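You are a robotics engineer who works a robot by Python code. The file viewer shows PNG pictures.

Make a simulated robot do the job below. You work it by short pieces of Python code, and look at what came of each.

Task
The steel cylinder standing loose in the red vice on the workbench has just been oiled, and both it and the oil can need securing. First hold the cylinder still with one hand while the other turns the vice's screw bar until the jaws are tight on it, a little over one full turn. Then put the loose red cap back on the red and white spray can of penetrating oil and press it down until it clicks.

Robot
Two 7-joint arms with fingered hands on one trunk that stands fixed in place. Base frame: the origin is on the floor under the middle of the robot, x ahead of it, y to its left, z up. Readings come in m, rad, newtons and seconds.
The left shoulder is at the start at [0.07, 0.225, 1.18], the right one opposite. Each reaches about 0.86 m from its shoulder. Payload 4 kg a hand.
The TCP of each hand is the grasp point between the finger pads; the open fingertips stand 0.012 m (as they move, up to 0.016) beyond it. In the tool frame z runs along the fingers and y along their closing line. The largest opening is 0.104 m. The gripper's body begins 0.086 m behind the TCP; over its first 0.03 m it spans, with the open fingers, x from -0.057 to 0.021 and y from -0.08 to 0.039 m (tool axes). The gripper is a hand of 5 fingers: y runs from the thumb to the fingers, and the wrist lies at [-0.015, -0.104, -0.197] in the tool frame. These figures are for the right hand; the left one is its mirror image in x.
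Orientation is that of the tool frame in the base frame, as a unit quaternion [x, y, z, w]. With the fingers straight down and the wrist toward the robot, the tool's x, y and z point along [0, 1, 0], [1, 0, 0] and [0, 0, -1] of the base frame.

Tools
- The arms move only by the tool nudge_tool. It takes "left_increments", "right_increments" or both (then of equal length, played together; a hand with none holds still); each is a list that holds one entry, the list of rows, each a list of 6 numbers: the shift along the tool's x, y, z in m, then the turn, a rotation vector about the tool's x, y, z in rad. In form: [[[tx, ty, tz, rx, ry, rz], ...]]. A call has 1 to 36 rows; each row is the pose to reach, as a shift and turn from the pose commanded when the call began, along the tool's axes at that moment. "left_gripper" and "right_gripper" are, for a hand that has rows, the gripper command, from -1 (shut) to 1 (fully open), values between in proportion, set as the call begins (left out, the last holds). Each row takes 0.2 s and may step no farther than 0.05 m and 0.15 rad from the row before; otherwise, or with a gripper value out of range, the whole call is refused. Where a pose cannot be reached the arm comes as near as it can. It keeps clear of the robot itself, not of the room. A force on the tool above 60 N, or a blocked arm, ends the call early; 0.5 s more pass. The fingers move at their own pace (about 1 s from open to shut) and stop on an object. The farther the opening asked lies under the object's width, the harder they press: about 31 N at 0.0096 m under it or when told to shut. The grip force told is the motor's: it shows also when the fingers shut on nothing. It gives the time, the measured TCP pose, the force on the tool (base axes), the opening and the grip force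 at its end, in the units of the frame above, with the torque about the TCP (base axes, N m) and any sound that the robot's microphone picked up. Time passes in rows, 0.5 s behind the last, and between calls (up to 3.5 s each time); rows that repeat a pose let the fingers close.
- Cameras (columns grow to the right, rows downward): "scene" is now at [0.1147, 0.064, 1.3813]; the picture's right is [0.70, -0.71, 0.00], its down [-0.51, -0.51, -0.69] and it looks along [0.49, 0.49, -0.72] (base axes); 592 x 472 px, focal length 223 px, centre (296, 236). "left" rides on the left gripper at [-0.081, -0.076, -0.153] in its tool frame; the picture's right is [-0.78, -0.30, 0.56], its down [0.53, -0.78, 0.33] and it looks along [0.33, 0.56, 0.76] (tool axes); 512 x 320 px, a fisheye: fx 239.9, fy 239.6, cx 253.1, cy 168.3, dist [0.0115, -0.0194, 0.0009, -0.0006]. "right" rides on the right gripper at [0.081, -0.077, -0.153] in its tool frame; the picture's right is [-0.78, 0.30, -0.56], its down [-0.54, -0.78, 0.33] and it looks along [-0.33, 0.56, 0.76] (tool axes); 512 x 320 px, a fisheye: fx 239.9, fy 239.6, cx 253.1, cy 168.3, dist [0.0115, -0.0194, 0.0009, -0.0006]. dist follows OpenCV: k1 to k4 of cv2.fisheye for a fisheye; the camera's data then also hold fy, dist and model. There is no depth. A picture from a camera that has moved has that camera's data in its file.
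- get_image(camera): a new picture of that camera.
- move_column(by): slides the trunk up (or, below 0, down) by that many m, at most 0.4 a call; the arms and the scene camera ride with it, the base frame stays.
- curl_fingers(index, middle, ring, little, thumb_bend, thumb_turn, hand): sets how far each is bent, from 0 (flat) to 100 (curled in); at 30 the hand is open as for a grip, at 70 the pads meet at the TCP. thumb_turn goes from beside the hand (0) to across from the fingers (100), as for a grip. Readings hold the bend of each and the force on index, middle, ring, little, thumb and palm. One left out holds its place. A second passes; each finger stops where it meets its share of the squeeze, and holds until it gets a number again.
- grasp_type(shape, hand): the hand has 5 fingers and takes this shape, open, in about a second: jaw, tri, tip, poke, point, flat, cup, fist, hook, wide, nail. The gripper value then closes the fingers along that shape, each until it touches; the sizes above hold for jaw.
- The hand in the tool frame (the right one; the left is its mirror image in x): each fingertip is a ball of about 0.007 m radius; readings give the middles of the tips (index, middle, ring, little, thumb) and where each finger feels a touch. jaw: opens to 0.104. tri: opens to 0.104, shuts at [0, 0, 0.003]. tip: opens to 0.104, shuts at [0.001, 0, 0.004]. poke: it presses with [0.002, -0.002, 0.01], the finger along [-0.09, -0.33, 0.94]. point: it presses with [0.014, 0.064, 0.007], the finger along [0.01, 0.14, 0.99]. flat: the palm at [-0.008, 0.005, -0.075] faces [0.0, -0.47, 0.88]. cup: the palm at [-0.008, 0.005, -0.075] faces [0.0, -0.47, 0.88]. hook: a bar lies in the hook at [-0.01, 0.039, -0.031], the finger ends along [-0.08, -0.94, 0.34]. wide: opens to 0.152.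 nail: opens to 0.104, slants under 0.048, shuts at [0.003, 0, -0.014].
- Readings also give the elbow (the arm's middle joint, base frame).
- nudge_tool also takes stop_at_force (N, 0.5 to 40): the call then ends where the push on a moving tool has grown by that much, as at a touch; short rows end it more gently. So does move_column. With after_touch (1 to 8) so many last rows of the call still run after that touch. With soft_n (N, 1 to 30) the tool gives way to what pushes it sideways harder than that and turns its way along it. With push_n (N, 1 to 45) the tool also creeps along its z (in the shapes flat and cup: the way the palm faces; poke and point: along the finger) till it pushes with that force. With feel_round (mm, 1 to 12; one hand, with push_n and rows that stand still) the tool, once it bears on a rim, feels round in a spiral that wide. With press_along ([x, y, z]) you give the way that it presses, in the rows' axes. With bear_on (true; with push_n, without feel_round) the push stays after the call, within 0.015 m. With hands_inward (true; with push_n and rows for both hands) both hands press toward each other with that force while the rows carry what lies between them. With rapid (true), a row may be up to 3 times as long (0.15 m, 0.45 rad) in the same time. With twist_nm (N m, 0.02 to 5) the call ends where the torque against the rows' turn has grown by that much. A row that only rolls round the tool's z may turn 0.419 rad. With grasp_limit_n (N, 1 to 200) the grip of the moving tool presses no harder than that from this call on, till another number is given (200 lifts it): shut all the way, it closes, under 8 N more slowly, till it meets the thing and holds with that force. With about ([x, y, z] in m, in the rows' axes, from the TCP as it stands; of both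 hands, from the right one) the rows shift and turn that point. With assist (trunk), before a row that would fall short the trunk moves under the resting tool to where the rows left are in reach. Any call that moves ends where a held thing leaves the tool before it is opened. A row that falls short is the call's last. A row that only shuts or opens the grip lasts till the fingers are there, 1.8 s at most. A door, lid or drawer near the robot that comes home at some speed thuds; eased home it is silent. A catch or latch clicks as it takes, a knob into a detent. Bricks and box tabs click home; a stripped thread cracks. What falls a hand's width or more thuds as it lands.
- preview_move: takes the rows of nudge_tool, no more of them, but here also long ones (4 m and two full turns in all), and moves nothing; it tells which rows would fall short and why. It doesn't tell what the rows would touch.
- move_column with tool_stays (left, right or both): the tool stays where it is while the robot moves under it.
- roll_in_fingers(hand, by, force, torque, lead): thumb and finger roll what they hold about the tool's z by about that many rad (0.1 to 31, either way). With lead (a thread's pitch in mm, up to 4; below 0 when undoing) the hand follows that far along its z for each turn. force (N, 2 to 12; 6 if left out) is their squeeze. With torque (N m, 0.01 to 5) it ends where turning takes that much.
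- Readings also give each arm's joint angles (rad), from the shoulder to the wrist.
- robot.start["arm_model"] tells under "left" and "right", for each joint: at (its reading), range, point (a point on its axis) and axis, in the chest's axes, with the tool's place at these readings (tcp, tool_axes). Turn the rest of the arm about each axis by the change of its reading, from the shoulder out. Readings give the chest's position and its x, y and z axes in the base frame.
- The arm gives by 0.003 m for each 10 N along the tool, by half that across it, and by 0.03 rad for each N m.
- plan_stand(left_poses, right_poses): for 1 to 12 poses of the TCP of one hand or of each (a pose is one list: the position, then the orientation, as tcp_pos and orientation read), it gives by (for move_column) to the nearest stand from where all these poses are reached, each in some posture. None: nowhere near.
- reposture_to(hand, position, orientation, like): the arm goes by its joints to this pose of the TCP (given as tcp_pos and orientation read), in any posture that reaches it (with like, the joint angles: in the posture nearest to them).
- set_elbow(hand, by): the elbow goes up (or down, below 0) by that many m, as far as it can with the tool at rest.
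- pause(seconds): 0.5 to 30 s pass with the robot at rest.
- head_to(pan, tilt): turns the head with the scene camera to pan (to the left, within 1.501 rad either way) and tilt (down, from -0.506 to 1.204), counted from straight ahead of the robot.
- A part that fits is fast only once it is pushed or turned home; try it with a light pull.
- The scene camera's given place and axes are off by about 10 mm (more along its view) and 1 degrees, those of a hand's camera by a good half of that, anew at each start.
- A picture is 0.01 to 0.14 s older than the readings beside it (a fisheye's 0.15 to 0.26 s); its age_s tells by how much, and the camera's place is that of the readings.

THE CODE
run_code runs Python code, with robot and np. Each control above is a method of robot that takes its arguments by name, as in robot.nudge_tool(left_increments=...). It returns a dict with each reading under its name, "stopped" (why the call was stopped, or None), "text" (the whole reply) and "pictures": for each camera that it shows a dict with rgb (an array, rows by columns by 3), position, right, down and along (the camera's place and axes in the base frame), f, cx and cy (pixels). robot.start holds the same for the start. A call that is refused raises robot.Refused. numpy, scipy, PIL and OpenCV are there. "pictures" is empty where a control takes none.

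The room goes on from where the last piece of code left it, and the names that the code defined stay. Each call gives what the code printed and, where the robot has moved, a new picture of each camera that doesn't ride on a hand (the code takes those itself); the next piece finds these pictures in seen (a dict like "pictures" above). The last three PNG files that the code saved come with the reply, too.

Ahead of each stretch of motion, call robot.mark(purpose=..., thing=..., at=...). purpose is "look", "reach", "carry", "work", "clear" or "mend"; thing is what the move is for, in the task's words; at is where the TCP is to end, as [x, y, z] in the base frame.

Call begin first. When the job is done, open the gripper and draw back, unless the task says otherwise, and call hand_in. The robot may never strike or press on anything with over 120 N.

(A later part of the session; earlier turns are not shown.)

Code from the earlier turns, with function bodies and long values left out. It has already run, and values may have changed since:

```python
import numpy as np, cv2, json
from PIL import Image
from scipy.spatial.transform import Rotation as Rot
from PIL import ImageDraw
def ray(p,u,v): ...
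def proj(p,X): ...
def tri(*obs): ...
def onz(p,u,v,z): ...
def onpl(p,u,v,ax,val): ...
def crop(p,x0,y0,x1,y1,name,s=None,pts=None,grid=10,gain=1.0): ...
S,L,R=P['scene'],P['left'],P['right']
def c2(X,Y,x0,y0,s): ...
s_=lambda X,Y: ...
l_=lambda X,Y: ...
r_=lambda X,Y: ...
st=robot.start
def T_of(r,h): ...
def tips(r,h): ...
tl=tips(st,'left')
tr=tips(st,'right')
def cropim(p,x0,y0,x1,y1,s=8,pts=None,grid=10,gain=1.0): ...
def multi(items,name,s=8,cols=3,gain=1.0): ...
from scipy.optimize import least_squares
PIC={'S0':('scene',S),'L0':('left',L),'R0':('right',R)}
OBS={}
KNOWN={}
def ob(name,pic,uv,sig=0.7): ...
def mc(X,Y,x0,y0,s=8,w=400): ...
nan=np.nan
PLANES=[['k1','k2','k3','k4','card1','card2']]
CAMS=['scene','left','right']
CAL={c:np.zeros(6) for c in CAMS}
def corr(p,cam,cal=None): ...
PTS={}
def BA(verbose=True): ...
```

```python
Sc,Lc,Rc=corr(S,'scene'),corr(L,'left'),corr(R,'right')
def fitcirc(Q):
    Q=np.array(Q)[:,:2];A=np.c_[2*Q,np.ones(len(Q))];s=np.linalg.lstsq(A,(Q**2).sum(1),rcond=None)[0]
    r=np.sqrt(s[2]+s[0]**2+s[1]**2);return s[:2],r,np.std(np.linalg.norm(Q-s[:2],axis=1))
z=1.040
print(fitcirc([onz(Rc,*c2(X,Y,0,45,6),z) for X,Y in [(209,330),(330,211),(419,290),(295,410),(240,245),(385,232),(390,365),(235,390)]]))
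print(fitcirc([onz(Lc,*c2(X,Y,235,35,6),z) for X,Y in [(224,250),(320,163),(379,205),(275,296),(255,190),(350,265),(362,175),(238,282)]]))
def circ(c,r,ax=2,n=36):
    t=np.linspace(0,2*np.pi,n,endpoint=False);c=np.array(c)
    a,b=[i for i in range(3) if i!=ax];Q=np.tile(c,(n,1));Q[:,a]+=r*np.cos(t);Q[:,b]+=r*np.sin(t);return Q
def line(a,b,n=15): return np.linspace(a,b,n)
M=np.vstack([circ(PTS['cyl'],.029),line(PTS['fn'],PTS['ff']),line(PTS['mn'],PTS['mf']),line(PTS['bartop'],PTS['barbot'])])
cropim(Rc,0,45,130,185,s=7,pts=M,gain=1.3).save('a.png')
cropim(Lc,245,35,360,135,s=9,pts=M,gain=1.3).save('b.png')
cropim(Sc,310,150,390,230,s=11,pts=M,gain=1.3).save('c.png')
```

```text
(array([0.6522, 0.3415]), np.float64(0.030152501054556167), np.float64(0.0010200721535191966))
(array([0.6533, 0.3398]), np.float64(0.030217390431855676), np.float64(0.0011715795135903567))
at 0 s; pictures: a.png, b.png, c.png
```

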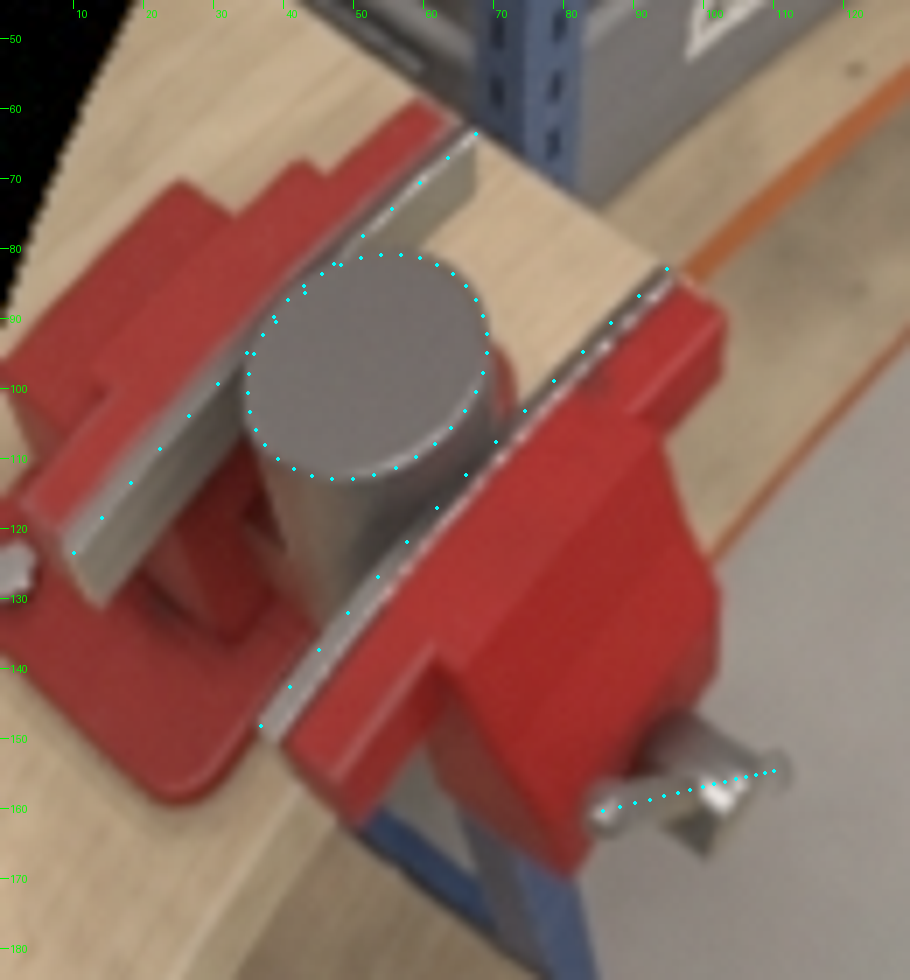

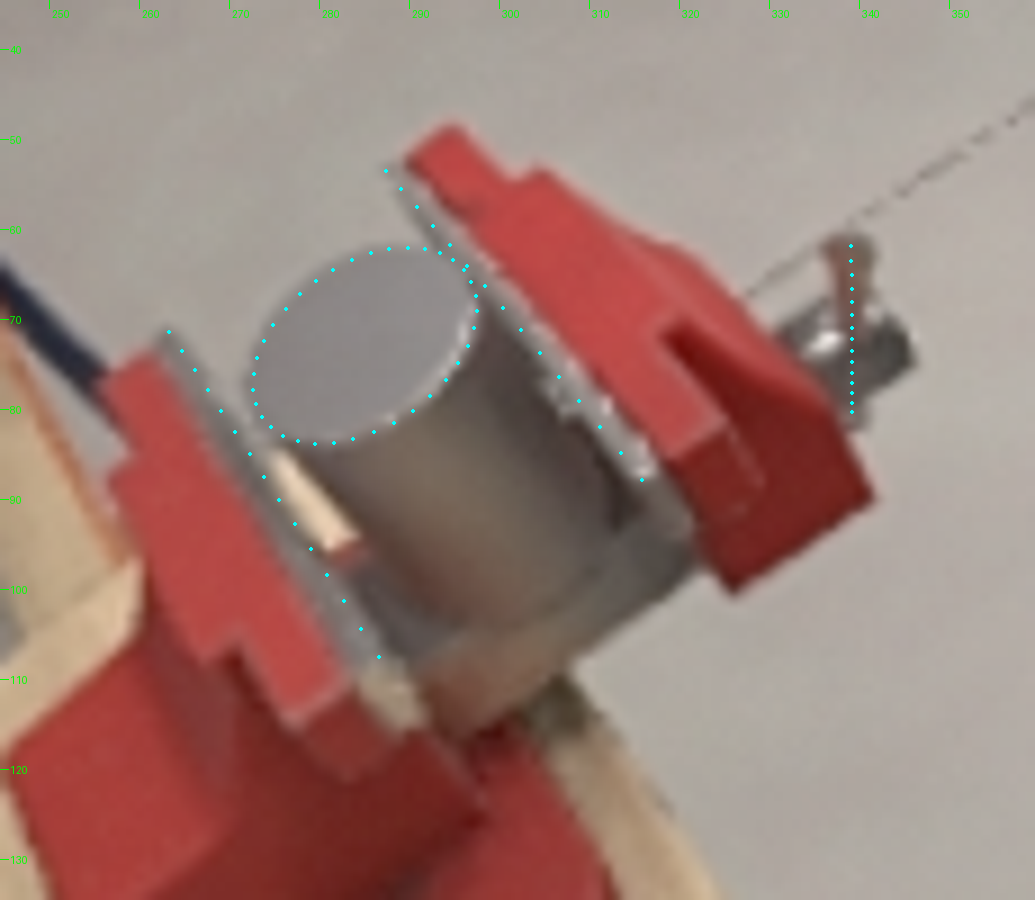

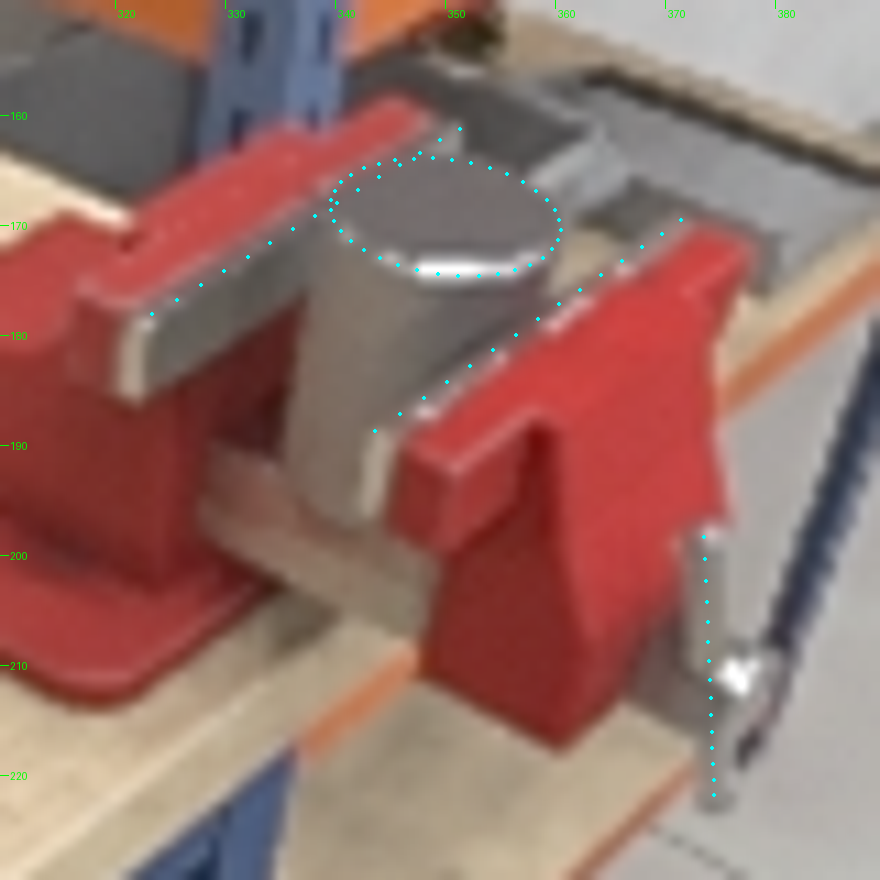

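```python
print('jaw front bottom near',tri((Sc,*c2(560,752,310,150,11)),(Lc,*c2(875,498,245,35,9)),(Rc,*c2(571,878,0,45,7))))
print('hub end',tri((Sc,*c2(750,705,310,150,11)),(Lc,*c2(900,338,245,35,9)),(Rc,*c2(728,818,0,45,7))))
print('can base front',onz(Sc,*c2(345,517,140,165,7),.899), 'can base L',onz(Lc,*c2(468,660,215,200,6),.899))
print('can nozzle',tri((Sc,*c2(178,135,140,165,7)),(Lc,*c2(110,735,215,200,6))))
for n,uv in [('jug',(201,174)),('bottle',(244,149)),('bench far corner',(263,143)),('edge',(300,236)),('edge2',(200,322))]: print(n,onz(Sc,*uv,.899))
# shelf post: vertical line
for p,uv in [(Sc,(336,150)),(Sc,(350,50)),(Lc,(220,100)),(Lc,(130,35)),(Rc,(76,55))]:
    o,d=ray(p,*uv);print(o[:2],d[:2]/np.linalg.norm(d[:2]))
def tri2(*obs):
    A=np.zeros((2,2));b=np.zeros(2)
    for p,uv in obs:
        o,d=ray(p,*uv);d=d[:2]/np.linalg.norm(d[:2]);M=np.eye(2)-np.outer(d,d);A+=M;b+=M@o[:2]
    return np.linalg.solve(A,b)
print('post',tri2((Sc,(336,150)),(Lc,(220,100)),(Rc,(76,55))))
AM=st['arm_model']
def fk(h,q,chest=np.array([0,0,1.1793])):
    m=AM[h];pts=[np.array(p) for p in m['point']];ax=[np.array(a)/np.linalg.norm(a) for a in m['axis']]
    Rm=np.eye(3);t=np.zeros(3);out=[]
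    for i in range(7):
        out.append(Rm@pts[i]+t+chest)
        Ri=Rot.from_rotvec(ax[i]*(q[i]-m['at'][i])).as_matrix()
        t=t+Rm@(pts[i]-Ri@pts[i]);Rm=Rm@Ri
    return Rm@np.array(m['tcp'])+t+chest, Rm@np.array(m['tool_axes']).T, out
print(fk('left',st['left_joint angles'])[:2])
def ik(h,p,Rm,q0,chest=np.array([0,0,1.1793]),w=0.002):
    lo,hi=np.array(AM[h]['range']).T;q0=np.clip(q0,lo+1e-3,hi-1e-3)
    def f(q):
        a,b,_=fk(h,q,chest);return np.r_[a-p,0.2*Rot.from_matrix(b@Rm.T).as_rotvec(),w*(q-q0)]
    s=least_squares(f,q0,bounds=(lo,hi));return s.x,np.linalg.norm(s.fun[:6])
R0=np.array([[0,1,0],[1,0,0],[0,0,-1.]])
q=np.array(st['left_joint angles'])
for t in np.linspace(0,1,6):
    p=(1-t)*np.array(st['left_tcp_pos'])+t*np.array([.652,.3375,1.033]);q,e=ik('left',p,R0,q);print(q,round(e,4),fk('left',q)[2][3])
```

```text
jaw front bottom near (array([0.6171, 0.2559, 0.9311]), [0.0004, 0.0008, 0.0009])
hub end (array([0.6487, 0.2246, 0.9451]), [0.0028, 0.003, 0.0014])
can base front [0.2417 0.5711 0.899 ] can base L [0.2473 0.5717 0.899 ]
can nozzle (array([0.2565, 0.6015, 1.0556]), [0.0031, 0.0031])
jug [0.4438 0.8486 0.899 ]
bottle [0.6903 0.9012 0.899 ]
bench far corner [0.7918 0.8881 0.899 ]
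edge [0.465  0.3531 0.899 ]
edge2 [0.1383 0.3361 0.899 ]
[0.13   0.0659] [0.8463 0.5327]
[0.13   0.0659] [0.8443 0.5358]
[0.2624 0.333 ] [0.9387 0.3449]
[0.2624 0.333 ] [0.9369 0.3497]
[0.5175 0.1416] [0.6938 0.7202]
post [0.9431 0.5813]
(array([0.3376, 0.4091, 1.2161]), array([[ 0.0013,  1.    ,  0.001 ],
       [ 1.    , -0.0013,  0.    ],
       [ 0.    ,  0.001 , -1.    ]]))
[-0.236   1.5206  1.2055  2.1165  1.7151 -1.8629  0.5231] 0.0 [0.0772 0.5553 1.1799]
[-0.37    1.5914  1.0789  2.0996  1.6123 -1.6198  0.5478] 0.0 [0.0874 0.5543 1.1989]
[-0.5268  1.7209  0.9849  2.026   1.5389 -1.3733  0.5914] 0.0 [0.1124 0.5485 1.2309]
[-0.7026  1.8859  0.939   1.8995  1.4981 -1.1516  0.6375] 0.0 [0.1548 0.5335 1.2617]
[-0.8822  2.0621  0.9323  1.7229  1.4917 -0.9745  0.661 ] 0.0 [0.2085 0.5081 1.2783]
[-1.0592  2.2399  0.9531  1.493   1.529  -0.8448  0.6342] 0.0 [0.2651 0.4734 1.2759]
at 0 s; pictures: none, as the robot has not moved
```

```python
R1=np.array([[0,1,0],[0,0,1],[1,0,0.]])
def Rcr(al,phi): return Rot.from_rotvec([0,np.radians(phi),0]).as_matrix()@R1@Rot.from_rotvec([np.radians(al),0,0]).as_matrix()
HUB=np.array([0.652,0.2357,0.9475])
tipT=np.array([0.014,0.063,0.0])
def crank(th,r=0.058,dy=0.011): 
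    th=np.radians(th);return HUB+np.array([r*np.sin(th),dy,r*np.cos(th)])
for dz in [0,-0.08]:
  for al,phi in [(15,0),(15,25),(10,25)]:
    Rm=Rcr(al,phi);q=np.array(st['right_joint angles']);ch=np.array([0,0,1.1793+dz])
    p0=np.array(st['right_tcp_pos']);p1=crank(130)-Rm@tipT
    rv=Rot.from_matrix(Rm@R0.T).as_rotvec()
    for t in np.linspace(0,1,10):
        q,e=ik('right',p0*(1-t)+t*p1,Rot.from_rotvec(rv*t).as_matrix()@R0,q,ch)
    print(dz,al,phi)
    for th in [130,220,310,40,110]:
        q,e=ik('right',crank(th)-Rm@tipT,Rm,q,ch);print('  ',th,q.round(2),round(e,4),fk('right',q,ch)[2][3])
Rm=Rcr(15,15)
poses=[list(crank(th)-Rm@tipT)+list(Rot.from_matrix(Rm).as_quat()) for th in range(0,360,45)]
r=robot.plan_stand(right_poses=poses,left_poses=[[.652,.3375,1.033,.7071,.7071,0,0]]*8);print(r['text'])
```

```text
0 15 0
   130 [ 0.71 -0.24 -0.5   0.8  -1.57  0.61 -3.  ] 0.0324 [ 0.2914 -0.1383  0.9499]
   220 [ 0.49 -0.17 -0.58  1.09 -1.57  0.58 -3.  ] 0.0129 [ 0.2376 -0.1581  0.9025]
   310 [ 0.53 -0.14 -0.61  1.28 -1.72  0.58 -2.74] 0.0 [ 0.2487 -0.1675  0.9073]
   40 [ 0.76 -0.26 -0.43  0.86 -1.57  0.69 -3.  ] 0.0032 [ 0.3011 -0.1319  0.9623]
   110 [ 0.75 -0.25 -0.47  0.77 -1.57  0.63 -3.  ] 0.0299 [ 0.2998 -0.135   0.9596]
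0 15 25
   130 [ 0.86 -0.19 -0.73  0.66 -1.26  0.63 -2.7 ] 0.0 [ 0.3241 -0.1495  0.982 ]
   220 [ 0.67 -0.   -0.93  1.17 -1.52  0.44 -2.28] 0.0001 [ 0.2848 -0.2089  0.9287]
   310 [ 0.72  0.02 -0.88  1.39 -1.91  0.53 -1.81] 0.0001 [ 0.2977 -0.2179  0.9399]
   40 [ 0.87 -0.13 -0.71  0.97 -1.63  0.64 -2.22] 0.0001 [ 0.3275 -0.1698  0.9798]
   110 [ 0.87 -0.24 -0.56  0.64 -1.46  0.7  -2.65] 0.0001 [ 0.3241 -0.1359  0.9878]
0 10 25
   130 [ 0.84 -0.14 -0.83  0.81 -1.4   0.48 -2.47] 0.0 [ 0.3194 -0.1629  0.9716]
   220 [ 0.6  -0.04 -0.85  1.25 -1.92  0.45 -2.  ] 0.0001 [ 0.2655 -0.1965  0.9143]
   310 [ 0.61 -0.07 -0.76  1.45 -2.22  0.64 -1.68] 0.0 [ 0.2711 -0.1893  0.9195]
   40 [ 0.8  -0.16 -0.65  1.07 -1.93  0.64 -2.02] 0.0001 [ 0.3137 -0.1596  0.966 ]
   110 [ 0.8  -0.25 -0.53  0.79 -1.72  0.63 -2.43] 0.0001 [ 0.3085 -0.1343  0.9694]
-0.08 15 0
   130 [ 0.78 -0.27 -0.42  0.83 -1.57  0.69 -3.  ] 0.0062 [ 0.3051 -0.1308  0.8871]
   220 [ 0.52 -0.19 -0.53  1.24 -1.75  0.64 -2.78] 0.0 [ 0.2452 -0.1526  0.8286]
   310 [ 0.57 -0.21 -0.52  1.43 -2.02  0.72 -2.42] 0.0 [ 0.2582 -0.1478  0.8389]
   40 [ 0.81 -0.28 -0.38  1.02 -1.8   0.75 -2.71] 0.0 [ 0.31   -0.1274  0.8943]
   110 [ 0.83 -0.28 -0.39  0.79 -1.58  0.71 -3.  ] 0.0044 [ 0.3143 -0.1267  0.8998]
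-0.08 15 25
   130 [ 0.94 -0.09 -0.86  0.92 -1.41  0.56 -2.28] 0.0 [ 0.3424 -0.1821  0.9173]
   220 [ 0.75  0.03 -0.91  1.35 -1.85  0.5  -1.84] 0.0001 [ 0.3048 -0.2201  0.8668]
   310 [ 0.83  0.02 -0.85  1.5  -2.05  0.65 -1.54] 0.0 [ 0.3231 -0.2171  0.8869]
   40 [ 0.97 -0.1  -0.72  1.1  -1.77  0.69 -1.93] 0.0001 [ 0.3474 -0.1781  0.9261]
   110 [ 0.92 -0.17 -0.64  0.89 -1.64  0.69 -2.26] 0.0 [ 0.336  -0.1571  0.9154]
-0.08 10 25
   130 [ 0.97 -0.04 -1.    1.03 -1.59  0.42 -1.99] 0.0 [ 0.3473 -0.1967  0.9219]
   220 [ 0.71  0.01 -0.89  1.42 -2.16  0.53 -1.58] 0.0001 [ 0.2956 -0.2122  0.8582]
   310 [ 0.79 -0.02 -0.82  1.55 -2.3   0.71 -1.38] 0.0 [ 0.314  -0.2032  0.8775]
   40 [ 0.95 -0.11 -0.74  1.18 -2.    0.67 -1.71] 0.0 [ 0.3436 -0.1771  0.9204]
   110 [ 0.89 -0.15 -0.69  1.   -1.84  0.61 -2.03] 0.0 [ 0.3315 -0.162   0.9075]
by: -0.1
at 0 s; pictures: scene
```

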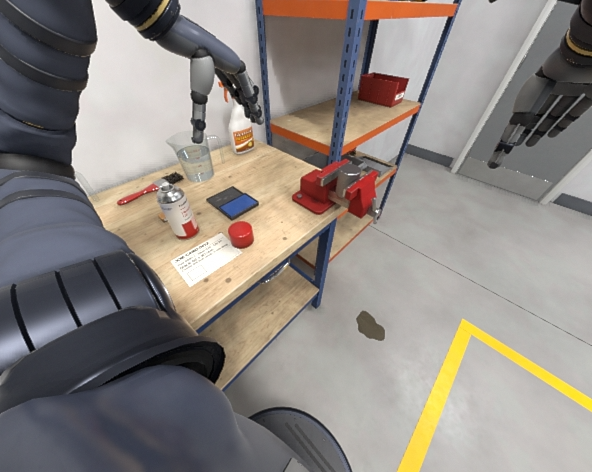

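```python
last=st
def ease(n):
    # trapezoid speed profile, fractions 0..1 for n rows
    t=(np.arange(n)+.5)/n;v=np.minimum(1,np.minimum(t,1-t)/0.25);v=np.maximum(v,.12);return np.cumsum(v)/v.sum()
def seg(p0,Ra,p1,Rb,n,fr=None):
    rv=Rot.from_matrix(Rb@Ra.T).as_rotvec();fr=ease(n) if fr is None else fr
    return [(p0+(np.array(p1)-p0)*t,Rot.from_rotvec(rv*t).as_matrix()@Ra) for t in fr]
def rows(h,poses,base=None):
    p0,Ra=T_of(last,h) if base is None else base
    return [[[float(x) for x in np.r_[Ra.T@(p-p0),Rot.from_matrix(Ra.T@Rm).as_rotvec()]] for p,Rm in poses]]
def show(r,hs=('left','right')):
    global last
    last=r
    print('t',r['time'],'stopped',r['stopped'],'chest',r['chest position'])
    for h in hs:
        print(h,'pos',r[h+'_tcp_pos'],'q',r[h+'_orientation'],'F',r[h+'_wrist_force'],'T',r[h+'_ft_torque'],'w',r[h+'_grip_width'],'ff',r[h+'_finger_force'],r[h+'_finger forces'],'elbow',r[h+'_elbow'],'J',r[h+'_joint angles'])
    keys=set(r.keys())
    for ln in r['text'].split('\n'):
        k=ln.split(':')[0]
        if k not in st: print('>>',ln)
RC=Rcr(15,27)
CYL=np.array([0.652,0.340,1.040])
pL=np.array([CYL[0],CYL[1]-0.0025,1.19])
pR=crank(128)-RC@tipT+np.array([0,-0.06,0.1])
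print(pR)
lp=seg(*T_of(last,'left'),pL,R0,18);rp=seg(*T_of(last,'right'),pR,RC,18)
r=robot.preview_move(left_increments=rows('left',lp),right_increments=rows('right',rp));print(r['text'])
print(np.abs(np.diff(np.array(rows('right',rp)[0]),axis=0)).max(0), np.linalg.norm(rows('right',rp)[0][-1][3:]))
```

```text
[0.6371 0.1704 1.0269]
every row is in reach
left fingertips at the last pose, as now bent (base frame): [[0.709, 0.331, 1.187], [0.71, 0.348, 1.186], [0.711, 0.365, 1.19], [0.708, 0.38, 1.209], [0.592, 0.337, 1.188]]
right fingertips at the last pose, as now bent (base frame): [[0.689, 0.188, 1.007], [0.681, 0.189, 0.992], [0.675, 0.185, 0.976], [0.67, 0.166, 0.961], [0.585, 0.157, 1.053]]
[0.0081 0.0031 0.0135 0.0422 0.1172 0.0123] 1.6995796002274357
at 0 s; pictures: scene
```

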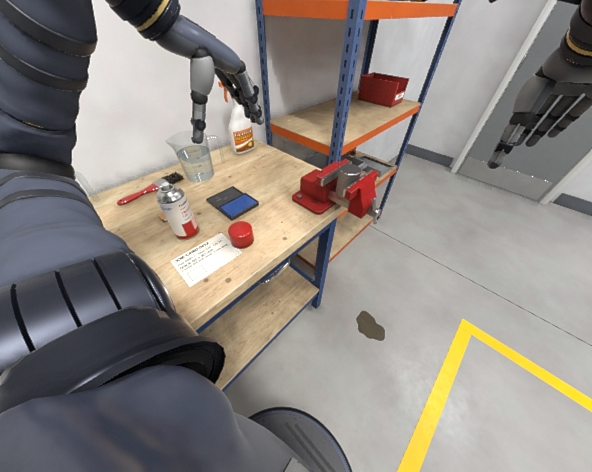

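```python
robot.mark(purpose='reach',thing="steel cylinder (left hand) and the vice's screw bar (right hand)",at=[float(x) for x in pL])
r=robot.nudge_tool(left_increments=rows('left',lp),right_increments=rows('right',rp));show(r)
def snap(c,name=None):
    p=robot.get_image(camera=c)['pictures'][c]
    if name: PIC[name]=(c,p)
    return p
def big(p,name,s=2,pts=None,gain=1.0):
    h,w=p['rgb'].shape[:2];cropim(p,0,0,w,h,s=s,pts=pts,grid=50,gain=gain).save(name)
L1=snap('left','L1');R1p=snap('right','R1');r1=r
big(corr(L1,'left'),'a.png',pts=M);big(corr(R1p,'right'),'b.png',pts=M)
```

```text
t 4.1 stopped None chest [0.0003, 0.0003, 1.1797]
left pos [0.6493, 0.3378, 1.1891] q [0.707, 0.707, 0.0, 0.0] F [-0.1, 0.4, -0.5] T [-0.02, 0.0, 0.02] w 0.1036 ff 0.1 [0.1, 0.1, 0.1, 0.0, 0.0, 0.1] elbow [0.255, 0.4503, 1.3283] J [-0.848, 2.332, 1.037, 1.3, 1.766, -1.127, 0.429]
right pos [0.6363, 0.1693, 1.0265] q [-0.518, -0.414, -0.32, 0.677] F [0.0, 0.8, -1.1] T [0.0, -0.02, -0.03] w 0.1036 ff 0.0 [0.0, 0.0, 0.0, 0.0, 0.1, 0.0] elbow [0.3467, -0.2457, 0.9978] J [0.96, 0.113, -0.922, 1.126, -1.375, 0.579, -2.122]
>> left joints allow a turn about the tool's z of: [1.047, -1.047]
>> right joints allow a turn about the tool's z of: [1.047, -0.524]
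at 4 s; pictures: scene, a.png, b.png
```

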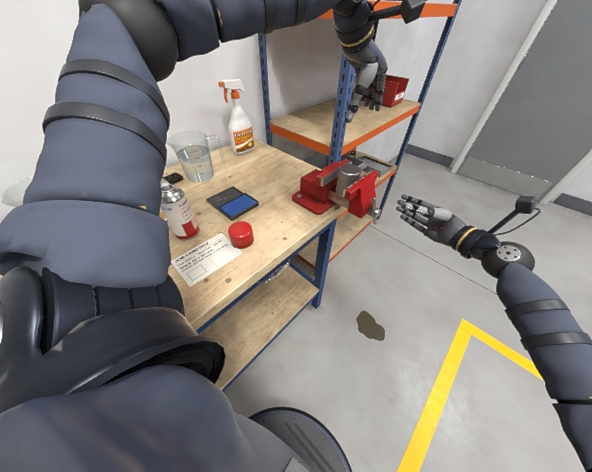

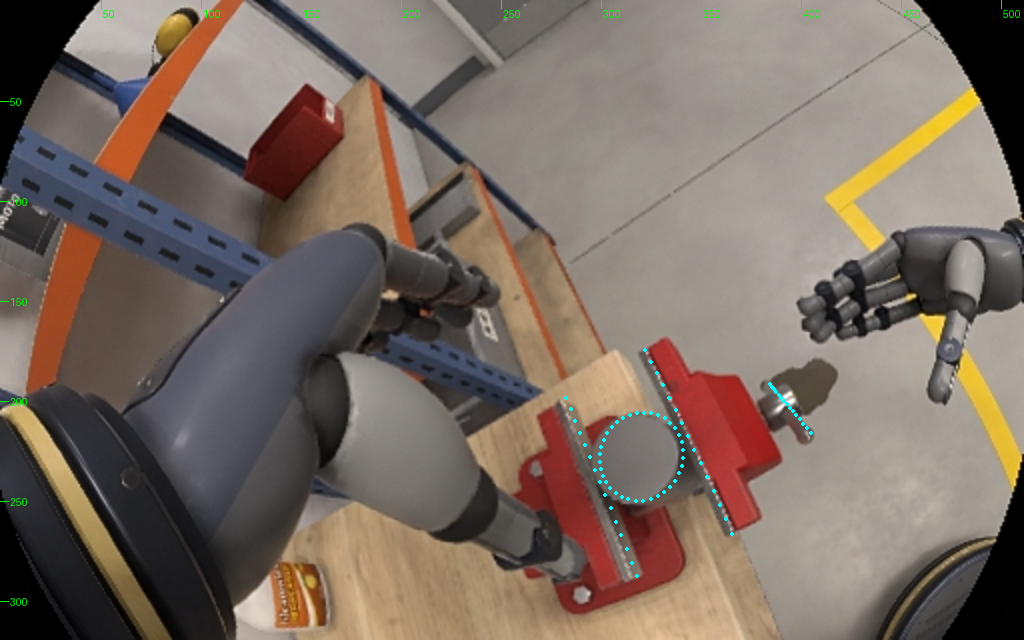

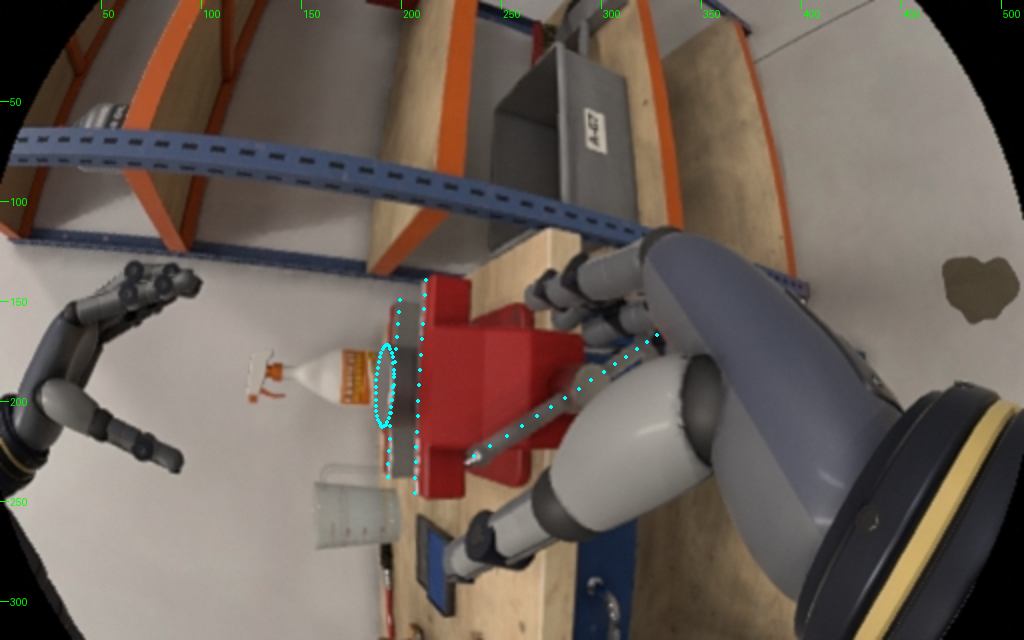

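```python
S1=seen['scene'];PIC['S1']=('scene',S1)
cropim(corr(L1,'left'),255,160,425,310,s=6,pts=None,gain=1.3).save('a.png')
cropim(corr(R1p,'right'),175,125,345,260,s=7,pts=None,gain=1.4).save('b.png')
tl1=tips(r1,'left');tr1=tips(r1,'right')
multi([(corr(L1,'left'),385,125,435,175,tr1),(corr(L1,'left'),445,165,495,215,tr1),(corr(R1p,'right'),60,115,110,165,tl1),(corr(R1p,'right'),60,205,110,255,tl1),(corr(L1,'left'),395,80,445,130),(corr(S1,'scene'),385,185,435,235,tr1)],'c.png',gain=1.3)
```

```text
at 4 s; pictures: a.png, b.png, c.png
```

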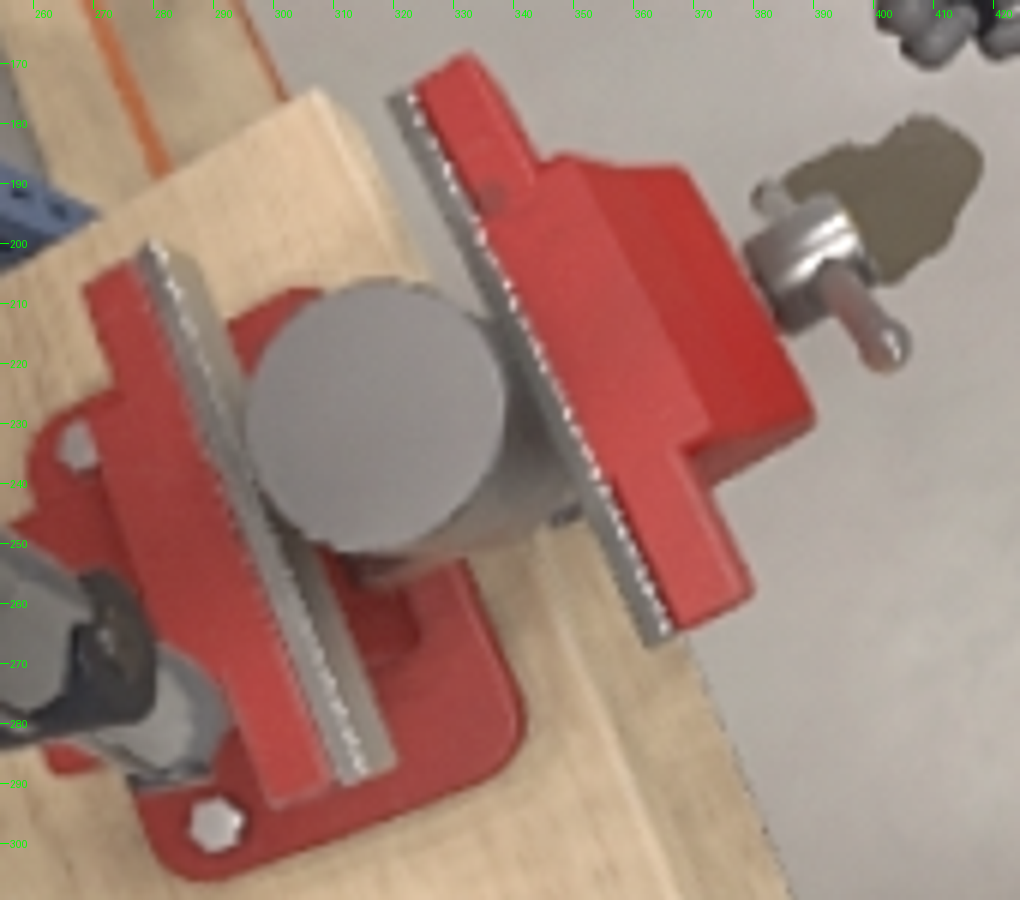

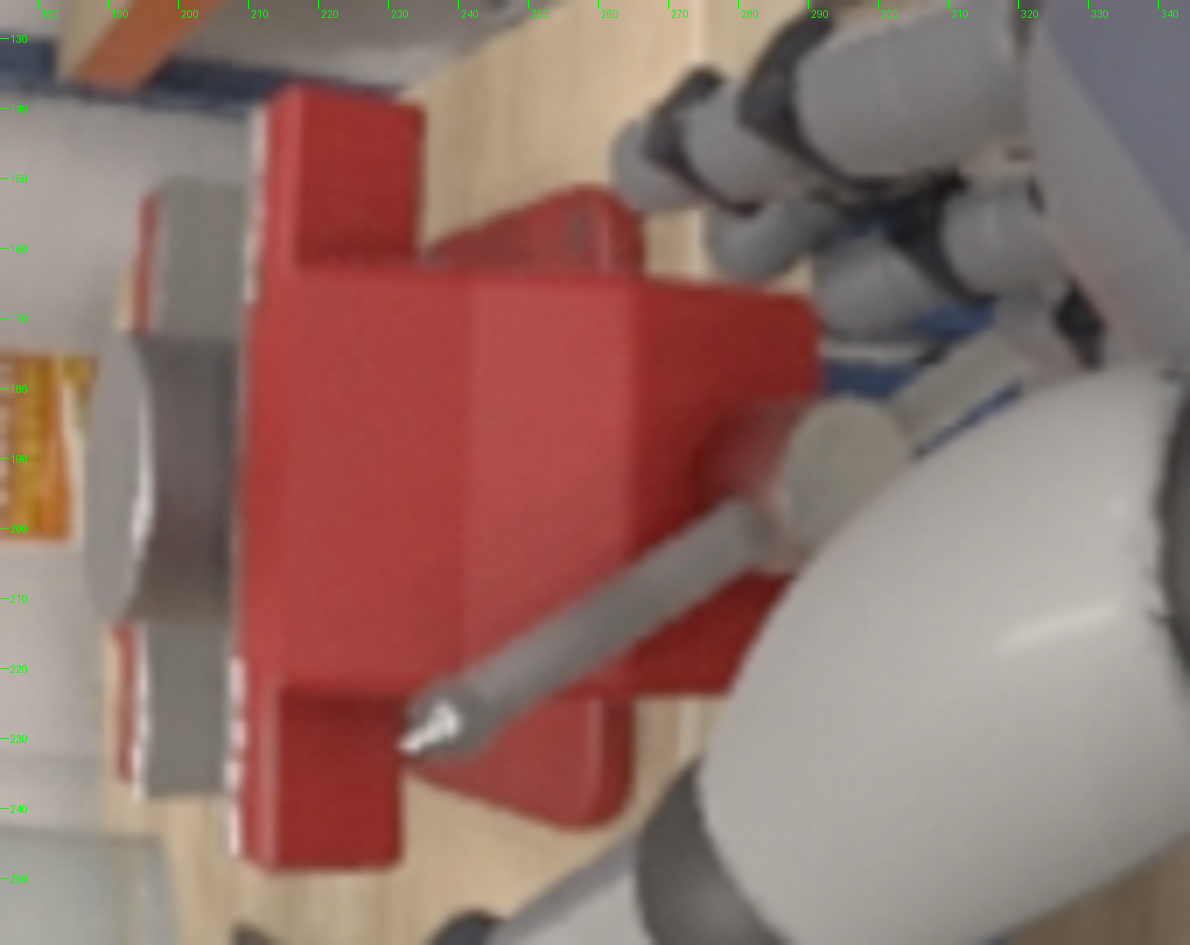

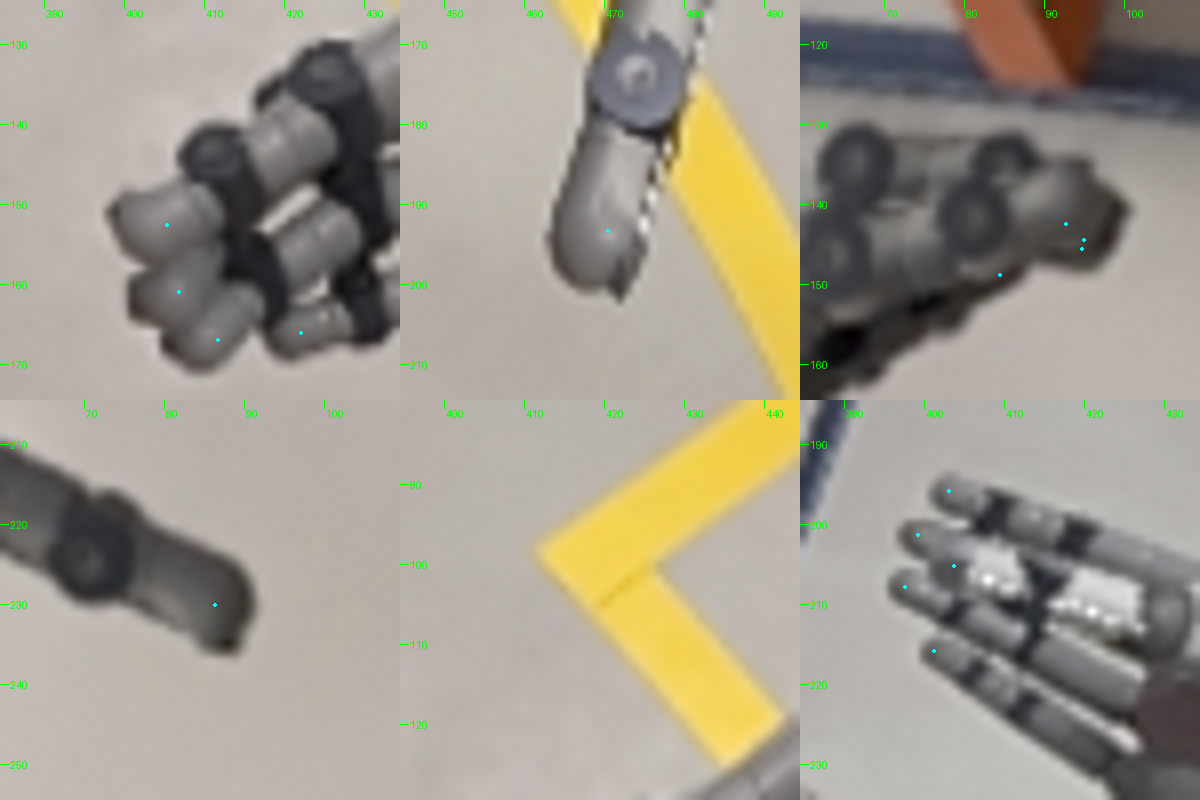

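```python
a_=lambda X,Y:c2(X,Y,255,160,6); b_=lambda X,Y:c2(X,Y,175,125,7)
ob('cyl','L1',a_(376,419),.5);ob('cyl','R1',b_(118,478),.8)
ob('bartop','L1',a_(884,346),.5);ob('bartop','R1',b_(445,718),.6)
ob('barbot','L1',a_(768,195),.7)
ob('bolt','L1',a_(215,824),.6)
ob('mn','L1',a_(647,648),1);ob('mf','L1',a_(387,96),1)
ob('fn','L1',a_(367,777),1);ob('ff','L1',a_(165,238),1)
ob('fn','R1',b_(143,800),1.2);ob('ff','R1',b_(160,182),1.5)
ob('y_out','L1',mc(534,551,395,80));ob('y_in','L1',mc(655,567,395,80))
ob('hubend','R1',b_(848,473),1);ob('hubend','L1',a_(856,238),1.5);ob('hubend','R0',c2(728,818,0,45,7),1.5);ob('hubend','L0',c2(900,338,245,35,9),1.2)
ob('jfn','L1',a_(815,412),.8);ob('jfn','R1',b_(630,692),.8)
ob('jff','L1',a_(683,168),.8);ob('jff','R1',b_(637,278),.8)
ob('jtn','L1',a_(708,432),1);ob('jtn','R1',b_(465,692),1)
for i,(n,uv) in enumerate([('ri1',(153,224)),('rm1',(167,290)),('rr1',(200,337))]):
    ob(n,'L1',mc(*uv,385,125),1.3);KNOWN[n]=(tr1[i],.0015)
ob('rt1','L1',mc(590,250,445,165),1.3);KNOWN['rt1']=(tr1[4],.0015)
ob('ri1','S1',mc(948,495,385,185),.8);ob('rm1','S1',mc(916,537,385,185),.8);ob('rr1','S1',mc(906,586,385,185),.8)
ob('lt1','R1',mc(215,606,60,205),1.3);KNOWN['lt1']=(tl1[4],.0015)
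ob('li1','R1',mc(1080,226,60,115),1.5);KNOWN['li1']=(tl1[0],.0015)
BA()
L1c=corr(L1,'left')
print(fitcirc([onz(L1c,*a_(X,Y),PTS['cyl'][2]) for X,Y in [(246,425),(380,283),(506,405),(372,555),(282,325),(470,322),(472,505),(280,515)]]))
```

```text
res jtn L1 [1.2684 2.1147]
  res jtn R1 [-0.2286 -2.5152]
cost 29.19924188856271 n 129
scene [0.0122 0.0077 0.0231 0.0016 0.0271 0.0034] [0.0023 0.0024 0.0018 0.0043 0.0039 0.0032]
left [ 0.0004  0.0018  0.0027 -0.0168 -0.0123 -0.0129] [0.0016 0.0014 0.0015 0.0033 0.0043 0.0033]
right [-0.0015  0.0038  0.0014 -0.0017  0.001   0.0035] [0.0016 0.0014 0.0016 0.0033 0.0044 0.0033]
cyl [0.6502 0.3403 1.0407] [0.0011 0.0012 0.0013]
bartop [0.6137 0.2363 1.0127] [0.001  0.001  0.0012]
bolt [0.5831 0.4683 0.9214] [0.0015 0.0019 0.0027]
fn [0.5794 0.3772 1.0255] [0.0014 0.0017 0.002 ]
ff [0.7207 0.3773 1.0254] [0.0019 0.002  0.0024]
mn [0.5799 0.3091 1.0247] [0.0015 0.0015 0.003 ]
mf [0.724  0.3099 1.022 ] [0.0028 0.0018 0.004 ]
barbot [0.6908 0.2369 0.8805] [0.0022 0.0016 0.0049]
y_out [ 1.3087 -0.299  -0.0001] [0.0057 0.0065 0.002 ]
y_in [ 1.2366 -0.3709 -0.    ] [0.0055 0.0066 0.002 ]
stain [0.8995 0.0785 0.0001] [0.0059 0.0063 0.002 ]
leg [0.7136 0.4093 0.    ] [0.005  0.0059 0.002 ]
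lowsh [0.7091 0.4062 0.2439] [0.0064 0.0062 0.0168]
skirt [3.2426 0.4155 0.1219] [0.1352 0.0139 0.0577]
door [ 3.1556  0.332  -0.    ] [0.0261 0.0109 0.002 ]
k1 [0.4274 0.3779 0.9005] [0.0017 0.0016 0.0031]
k2 [0.2371 0.3767 0.9005] [0.0013 0.0015 0.0031]
k3 [0.2004 0.4145 0.9006] [0.0015 0.0017 0.0031]
k4 [0.3145 0.6467 0.9005] [0.0017 0.0036 0.0031]
card1 [0.3153 0.5255 0.9005] [0.0018 0.0027 0.0031]
card2 [0.3119 0.4208 0.9006] [0.0016 0.002  0.0031]
captop [0.3402 0.4567 0.9444] [0.0019 0.0027 0.0049]
pad1 [0.4685 0.547  0.9162] [0.0038 0.0045 0.0066]
pad2 [0.3703 0.5479 0.9121] [0.0025 0.0043 0.0062]
bin1 [1.5407 0.6455 0.9571] [0.0508 0.0169 0.0163]
bin2 [1.544  0.6413 1.0776] [0.0494 0.0164 0.0118]
lth [0.2786 0.4083 1.2138] [0.0014 0.0017 0.0016]
lin [0.3966 0.4026 1.2128] [0.0016 0.0016 0.0015]
rth [0.5362 0.06   1.2079] [0.0015 0.0014 0.0015]
rin [0.6537 0.0668 1.2071] [0.0018 0.0016 0.0018]
hubend [0.652  0.2261 0.9446] [0.0015 0.0019 0.0023]
jfn [0.6148 0.2566 0.9685] [0.0012 0.0015 0.0018]
jff [0.6875 0.257  0.9686] [0.0013 0.0016 0.0018]
jtn [0.6167 0.2809 0.9893] [0.002  0.0022 0.0021]
ri1 [0.6888 0.1874 1.0075] [0.0012 0.0011 0.0013]
rm1 [0.6824 0.1893 0.9915] [0.0012 0.0012 0.0013]
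rr1 [0.6755 0.185  0.9762] [0.0013 0.0012 0.0013]
rt1 [0.5854 0.1558 1.0517] [0.0012 0.0012 0.0015]
lt1 [0.5905 0.3382 1.1874] [0.0012 0.0015 0.0012]
li1 [0.7066 0.3317 1.1851] [0.0013 0.0015 0.0013]
(array([0.6505, 0.3414]), np.float64(0.030070184587905637), np.float64(0.00035972936410334257))
at 4 s; pictures: none, as the robot has not moved
```

```python
CYL=np.array([0.6505,0.341,1.0407]);HUB=np.array([0.652,0.2365,0.9466])
robot.mark(purpose='reach',thing="steel cylinder (left hand) and the vice's screw bar (right hand)",at=[0.6505,0.3385,1.09])
r=robot.grasp_type(shape='tri',hand='left');print(r['left_fingertips'],r['left_bend'])
r=robot.grasp_type(shape='point',hand='right');print(r['right_fingertips'],r['right_bend'])
r=robot.move_column(by=-0.1);show(r);r2=r
L2=snap('left','L2');R2p=snap('right','R2')
M=np.vstack([circ(CYL,.03),line(PTS['fn'],PTS['ff']),line(PTS['mn'],PTS['mf']),line(PTS['bartop'],PTS['barbot'])])
print(tips(r,'left'),tips(r,'right'))
big(corr(L2,'left'),'a.png',pts=M,gain=1.2);big(corr(R2p,'right'),'b.png',pts=M,gain=1.2)
```

```text
[[-0.0093, 0.0581, 0.0037], [0.0092, 0.0592, 0.0041], [0.0252, -0.0078, -0.0495], [0.0375, -0.0087, -0.0556], [0.0004, -0.0586, 0.0017]] [31.0, 30.0, 92.0, 92.0, 30.0, 97.0]
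[[0.0148, 0.0671, -0.0023], [-0.0095, -0.0087, -0.0529], [-0.0248, -0.0101, -0.0583], [-0.0374, -0.0108, -0.0608], [0.0185, 0.0332, -0.0274]] [25.0, 96.0, 97.0, 96.0, 97.0, 58.0]
t 8.4 stopped None chest [0.0002, 0.0002, 1.0828]
left pos [0.6501, 0.3377, 1.0907] q [0.707, 0.707, 0.0, 0.0] F [0.0, 0.1, -0.1] T [0.02, 0.0, 0.01] w 0.1022 ff 0.1 [0.0, 0.0, 0.1, 0.0, 0.0, 0.1] elbow [0.257, 0.4534, 1.2305] J [-0.852, 2.33, 1.037, 1.302, 1.761, -1.124, 0.431]
right pos [0.6355, 0.168, 0.9269] q [-0.518, -0.414, -0.32, 0.677] F [0.0, 0.3, 0.2] T [0.0, -0.01, -0.01] w 0.0002 ff 0.0 [0.1, 0.1, 0.1, 0.0, 0.1, 0.1] elbow [0.3482, -0.2454, 0.9003] J [0.956, 0.11, -0.918, 1.121, -1.377, 0.583, -2.128]
[[0.7082 0.3284 1.087 ]
 [0.7093 0.3469 1.0866]
 [0.6434 0.363  1.145 ]
 [0.6422 0.3744 1.1518]
 [0.5896 0.3374 1.0888]] [[0.6953 0.1846 0.9105]
 [0.6382 0.1111 0.9145]
 [0.6303 0.1047 0.9013]
 [0.6252 0.1008 0.8901]
 [0.6765 0.1506 0.9265]]
at 8 s; pictures: scene, a.png, b.png
```

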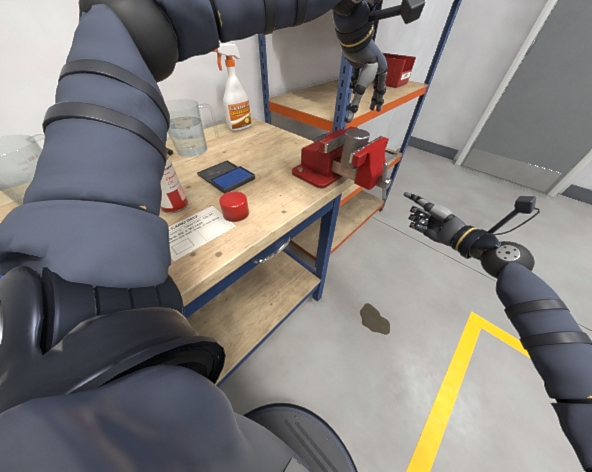

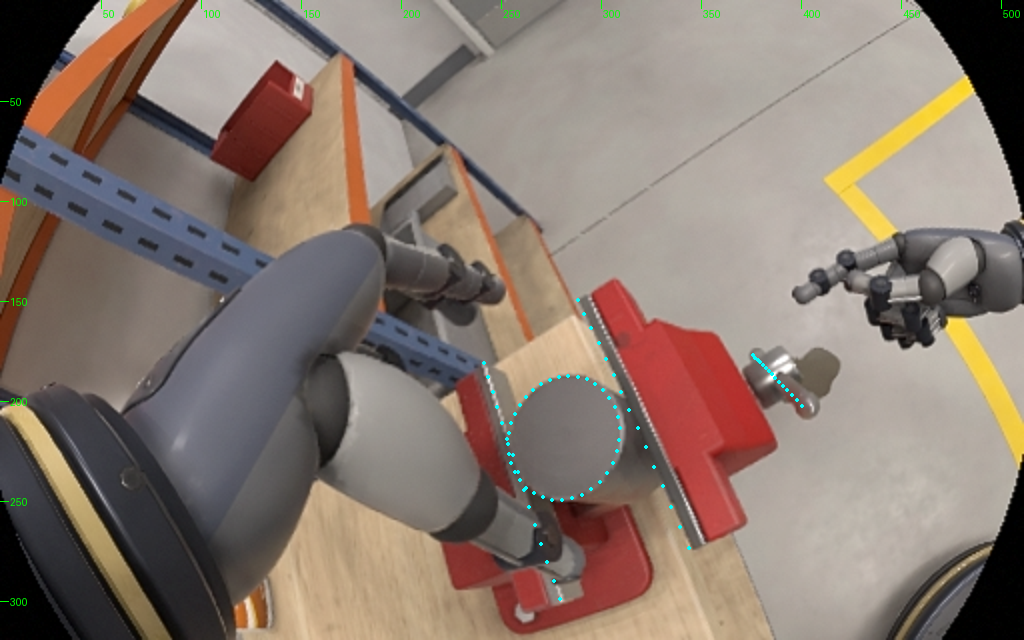

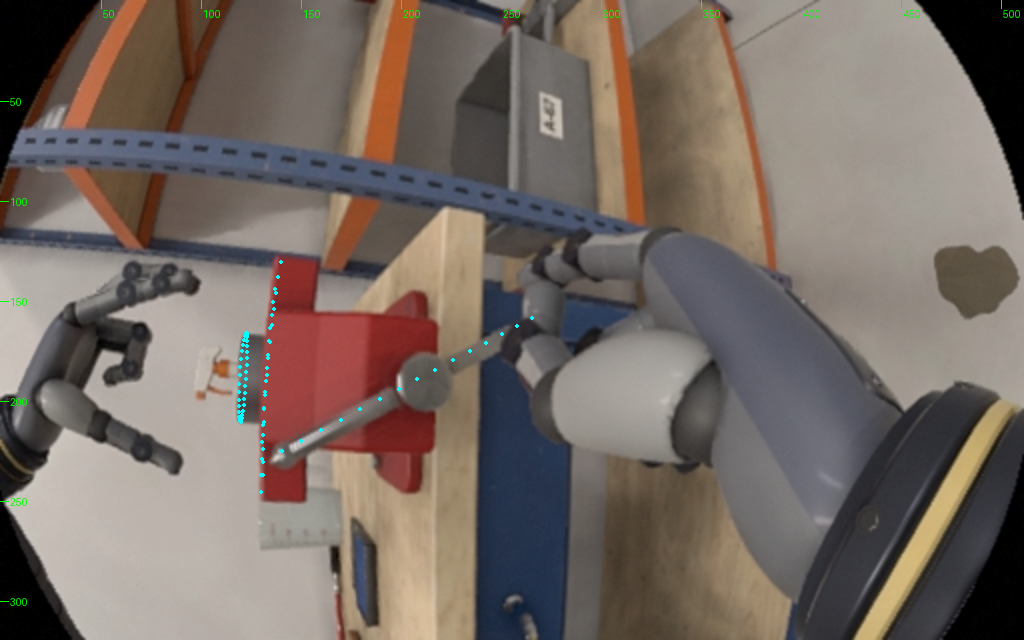

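```python
S2=seen['scene'];PIC['S2']=('scene',S2)
tr2=tips(r2,'right')
cropim(corr(L2,'left'),360,105,490,220,s=8,pts=tr2,gain=1.3).save('a.png')
cropim(corr(S2,'scene'),365,150,475,250,s=9,pts=tr2,gain=1.3).save('b.png')
cropim(corr(R2p,'right'),110,105,310,260,s=6,pts=None,gain=1.3).save('c.png')
```

```text
at 8 s; pictures: a.png, b.png, c.png
```

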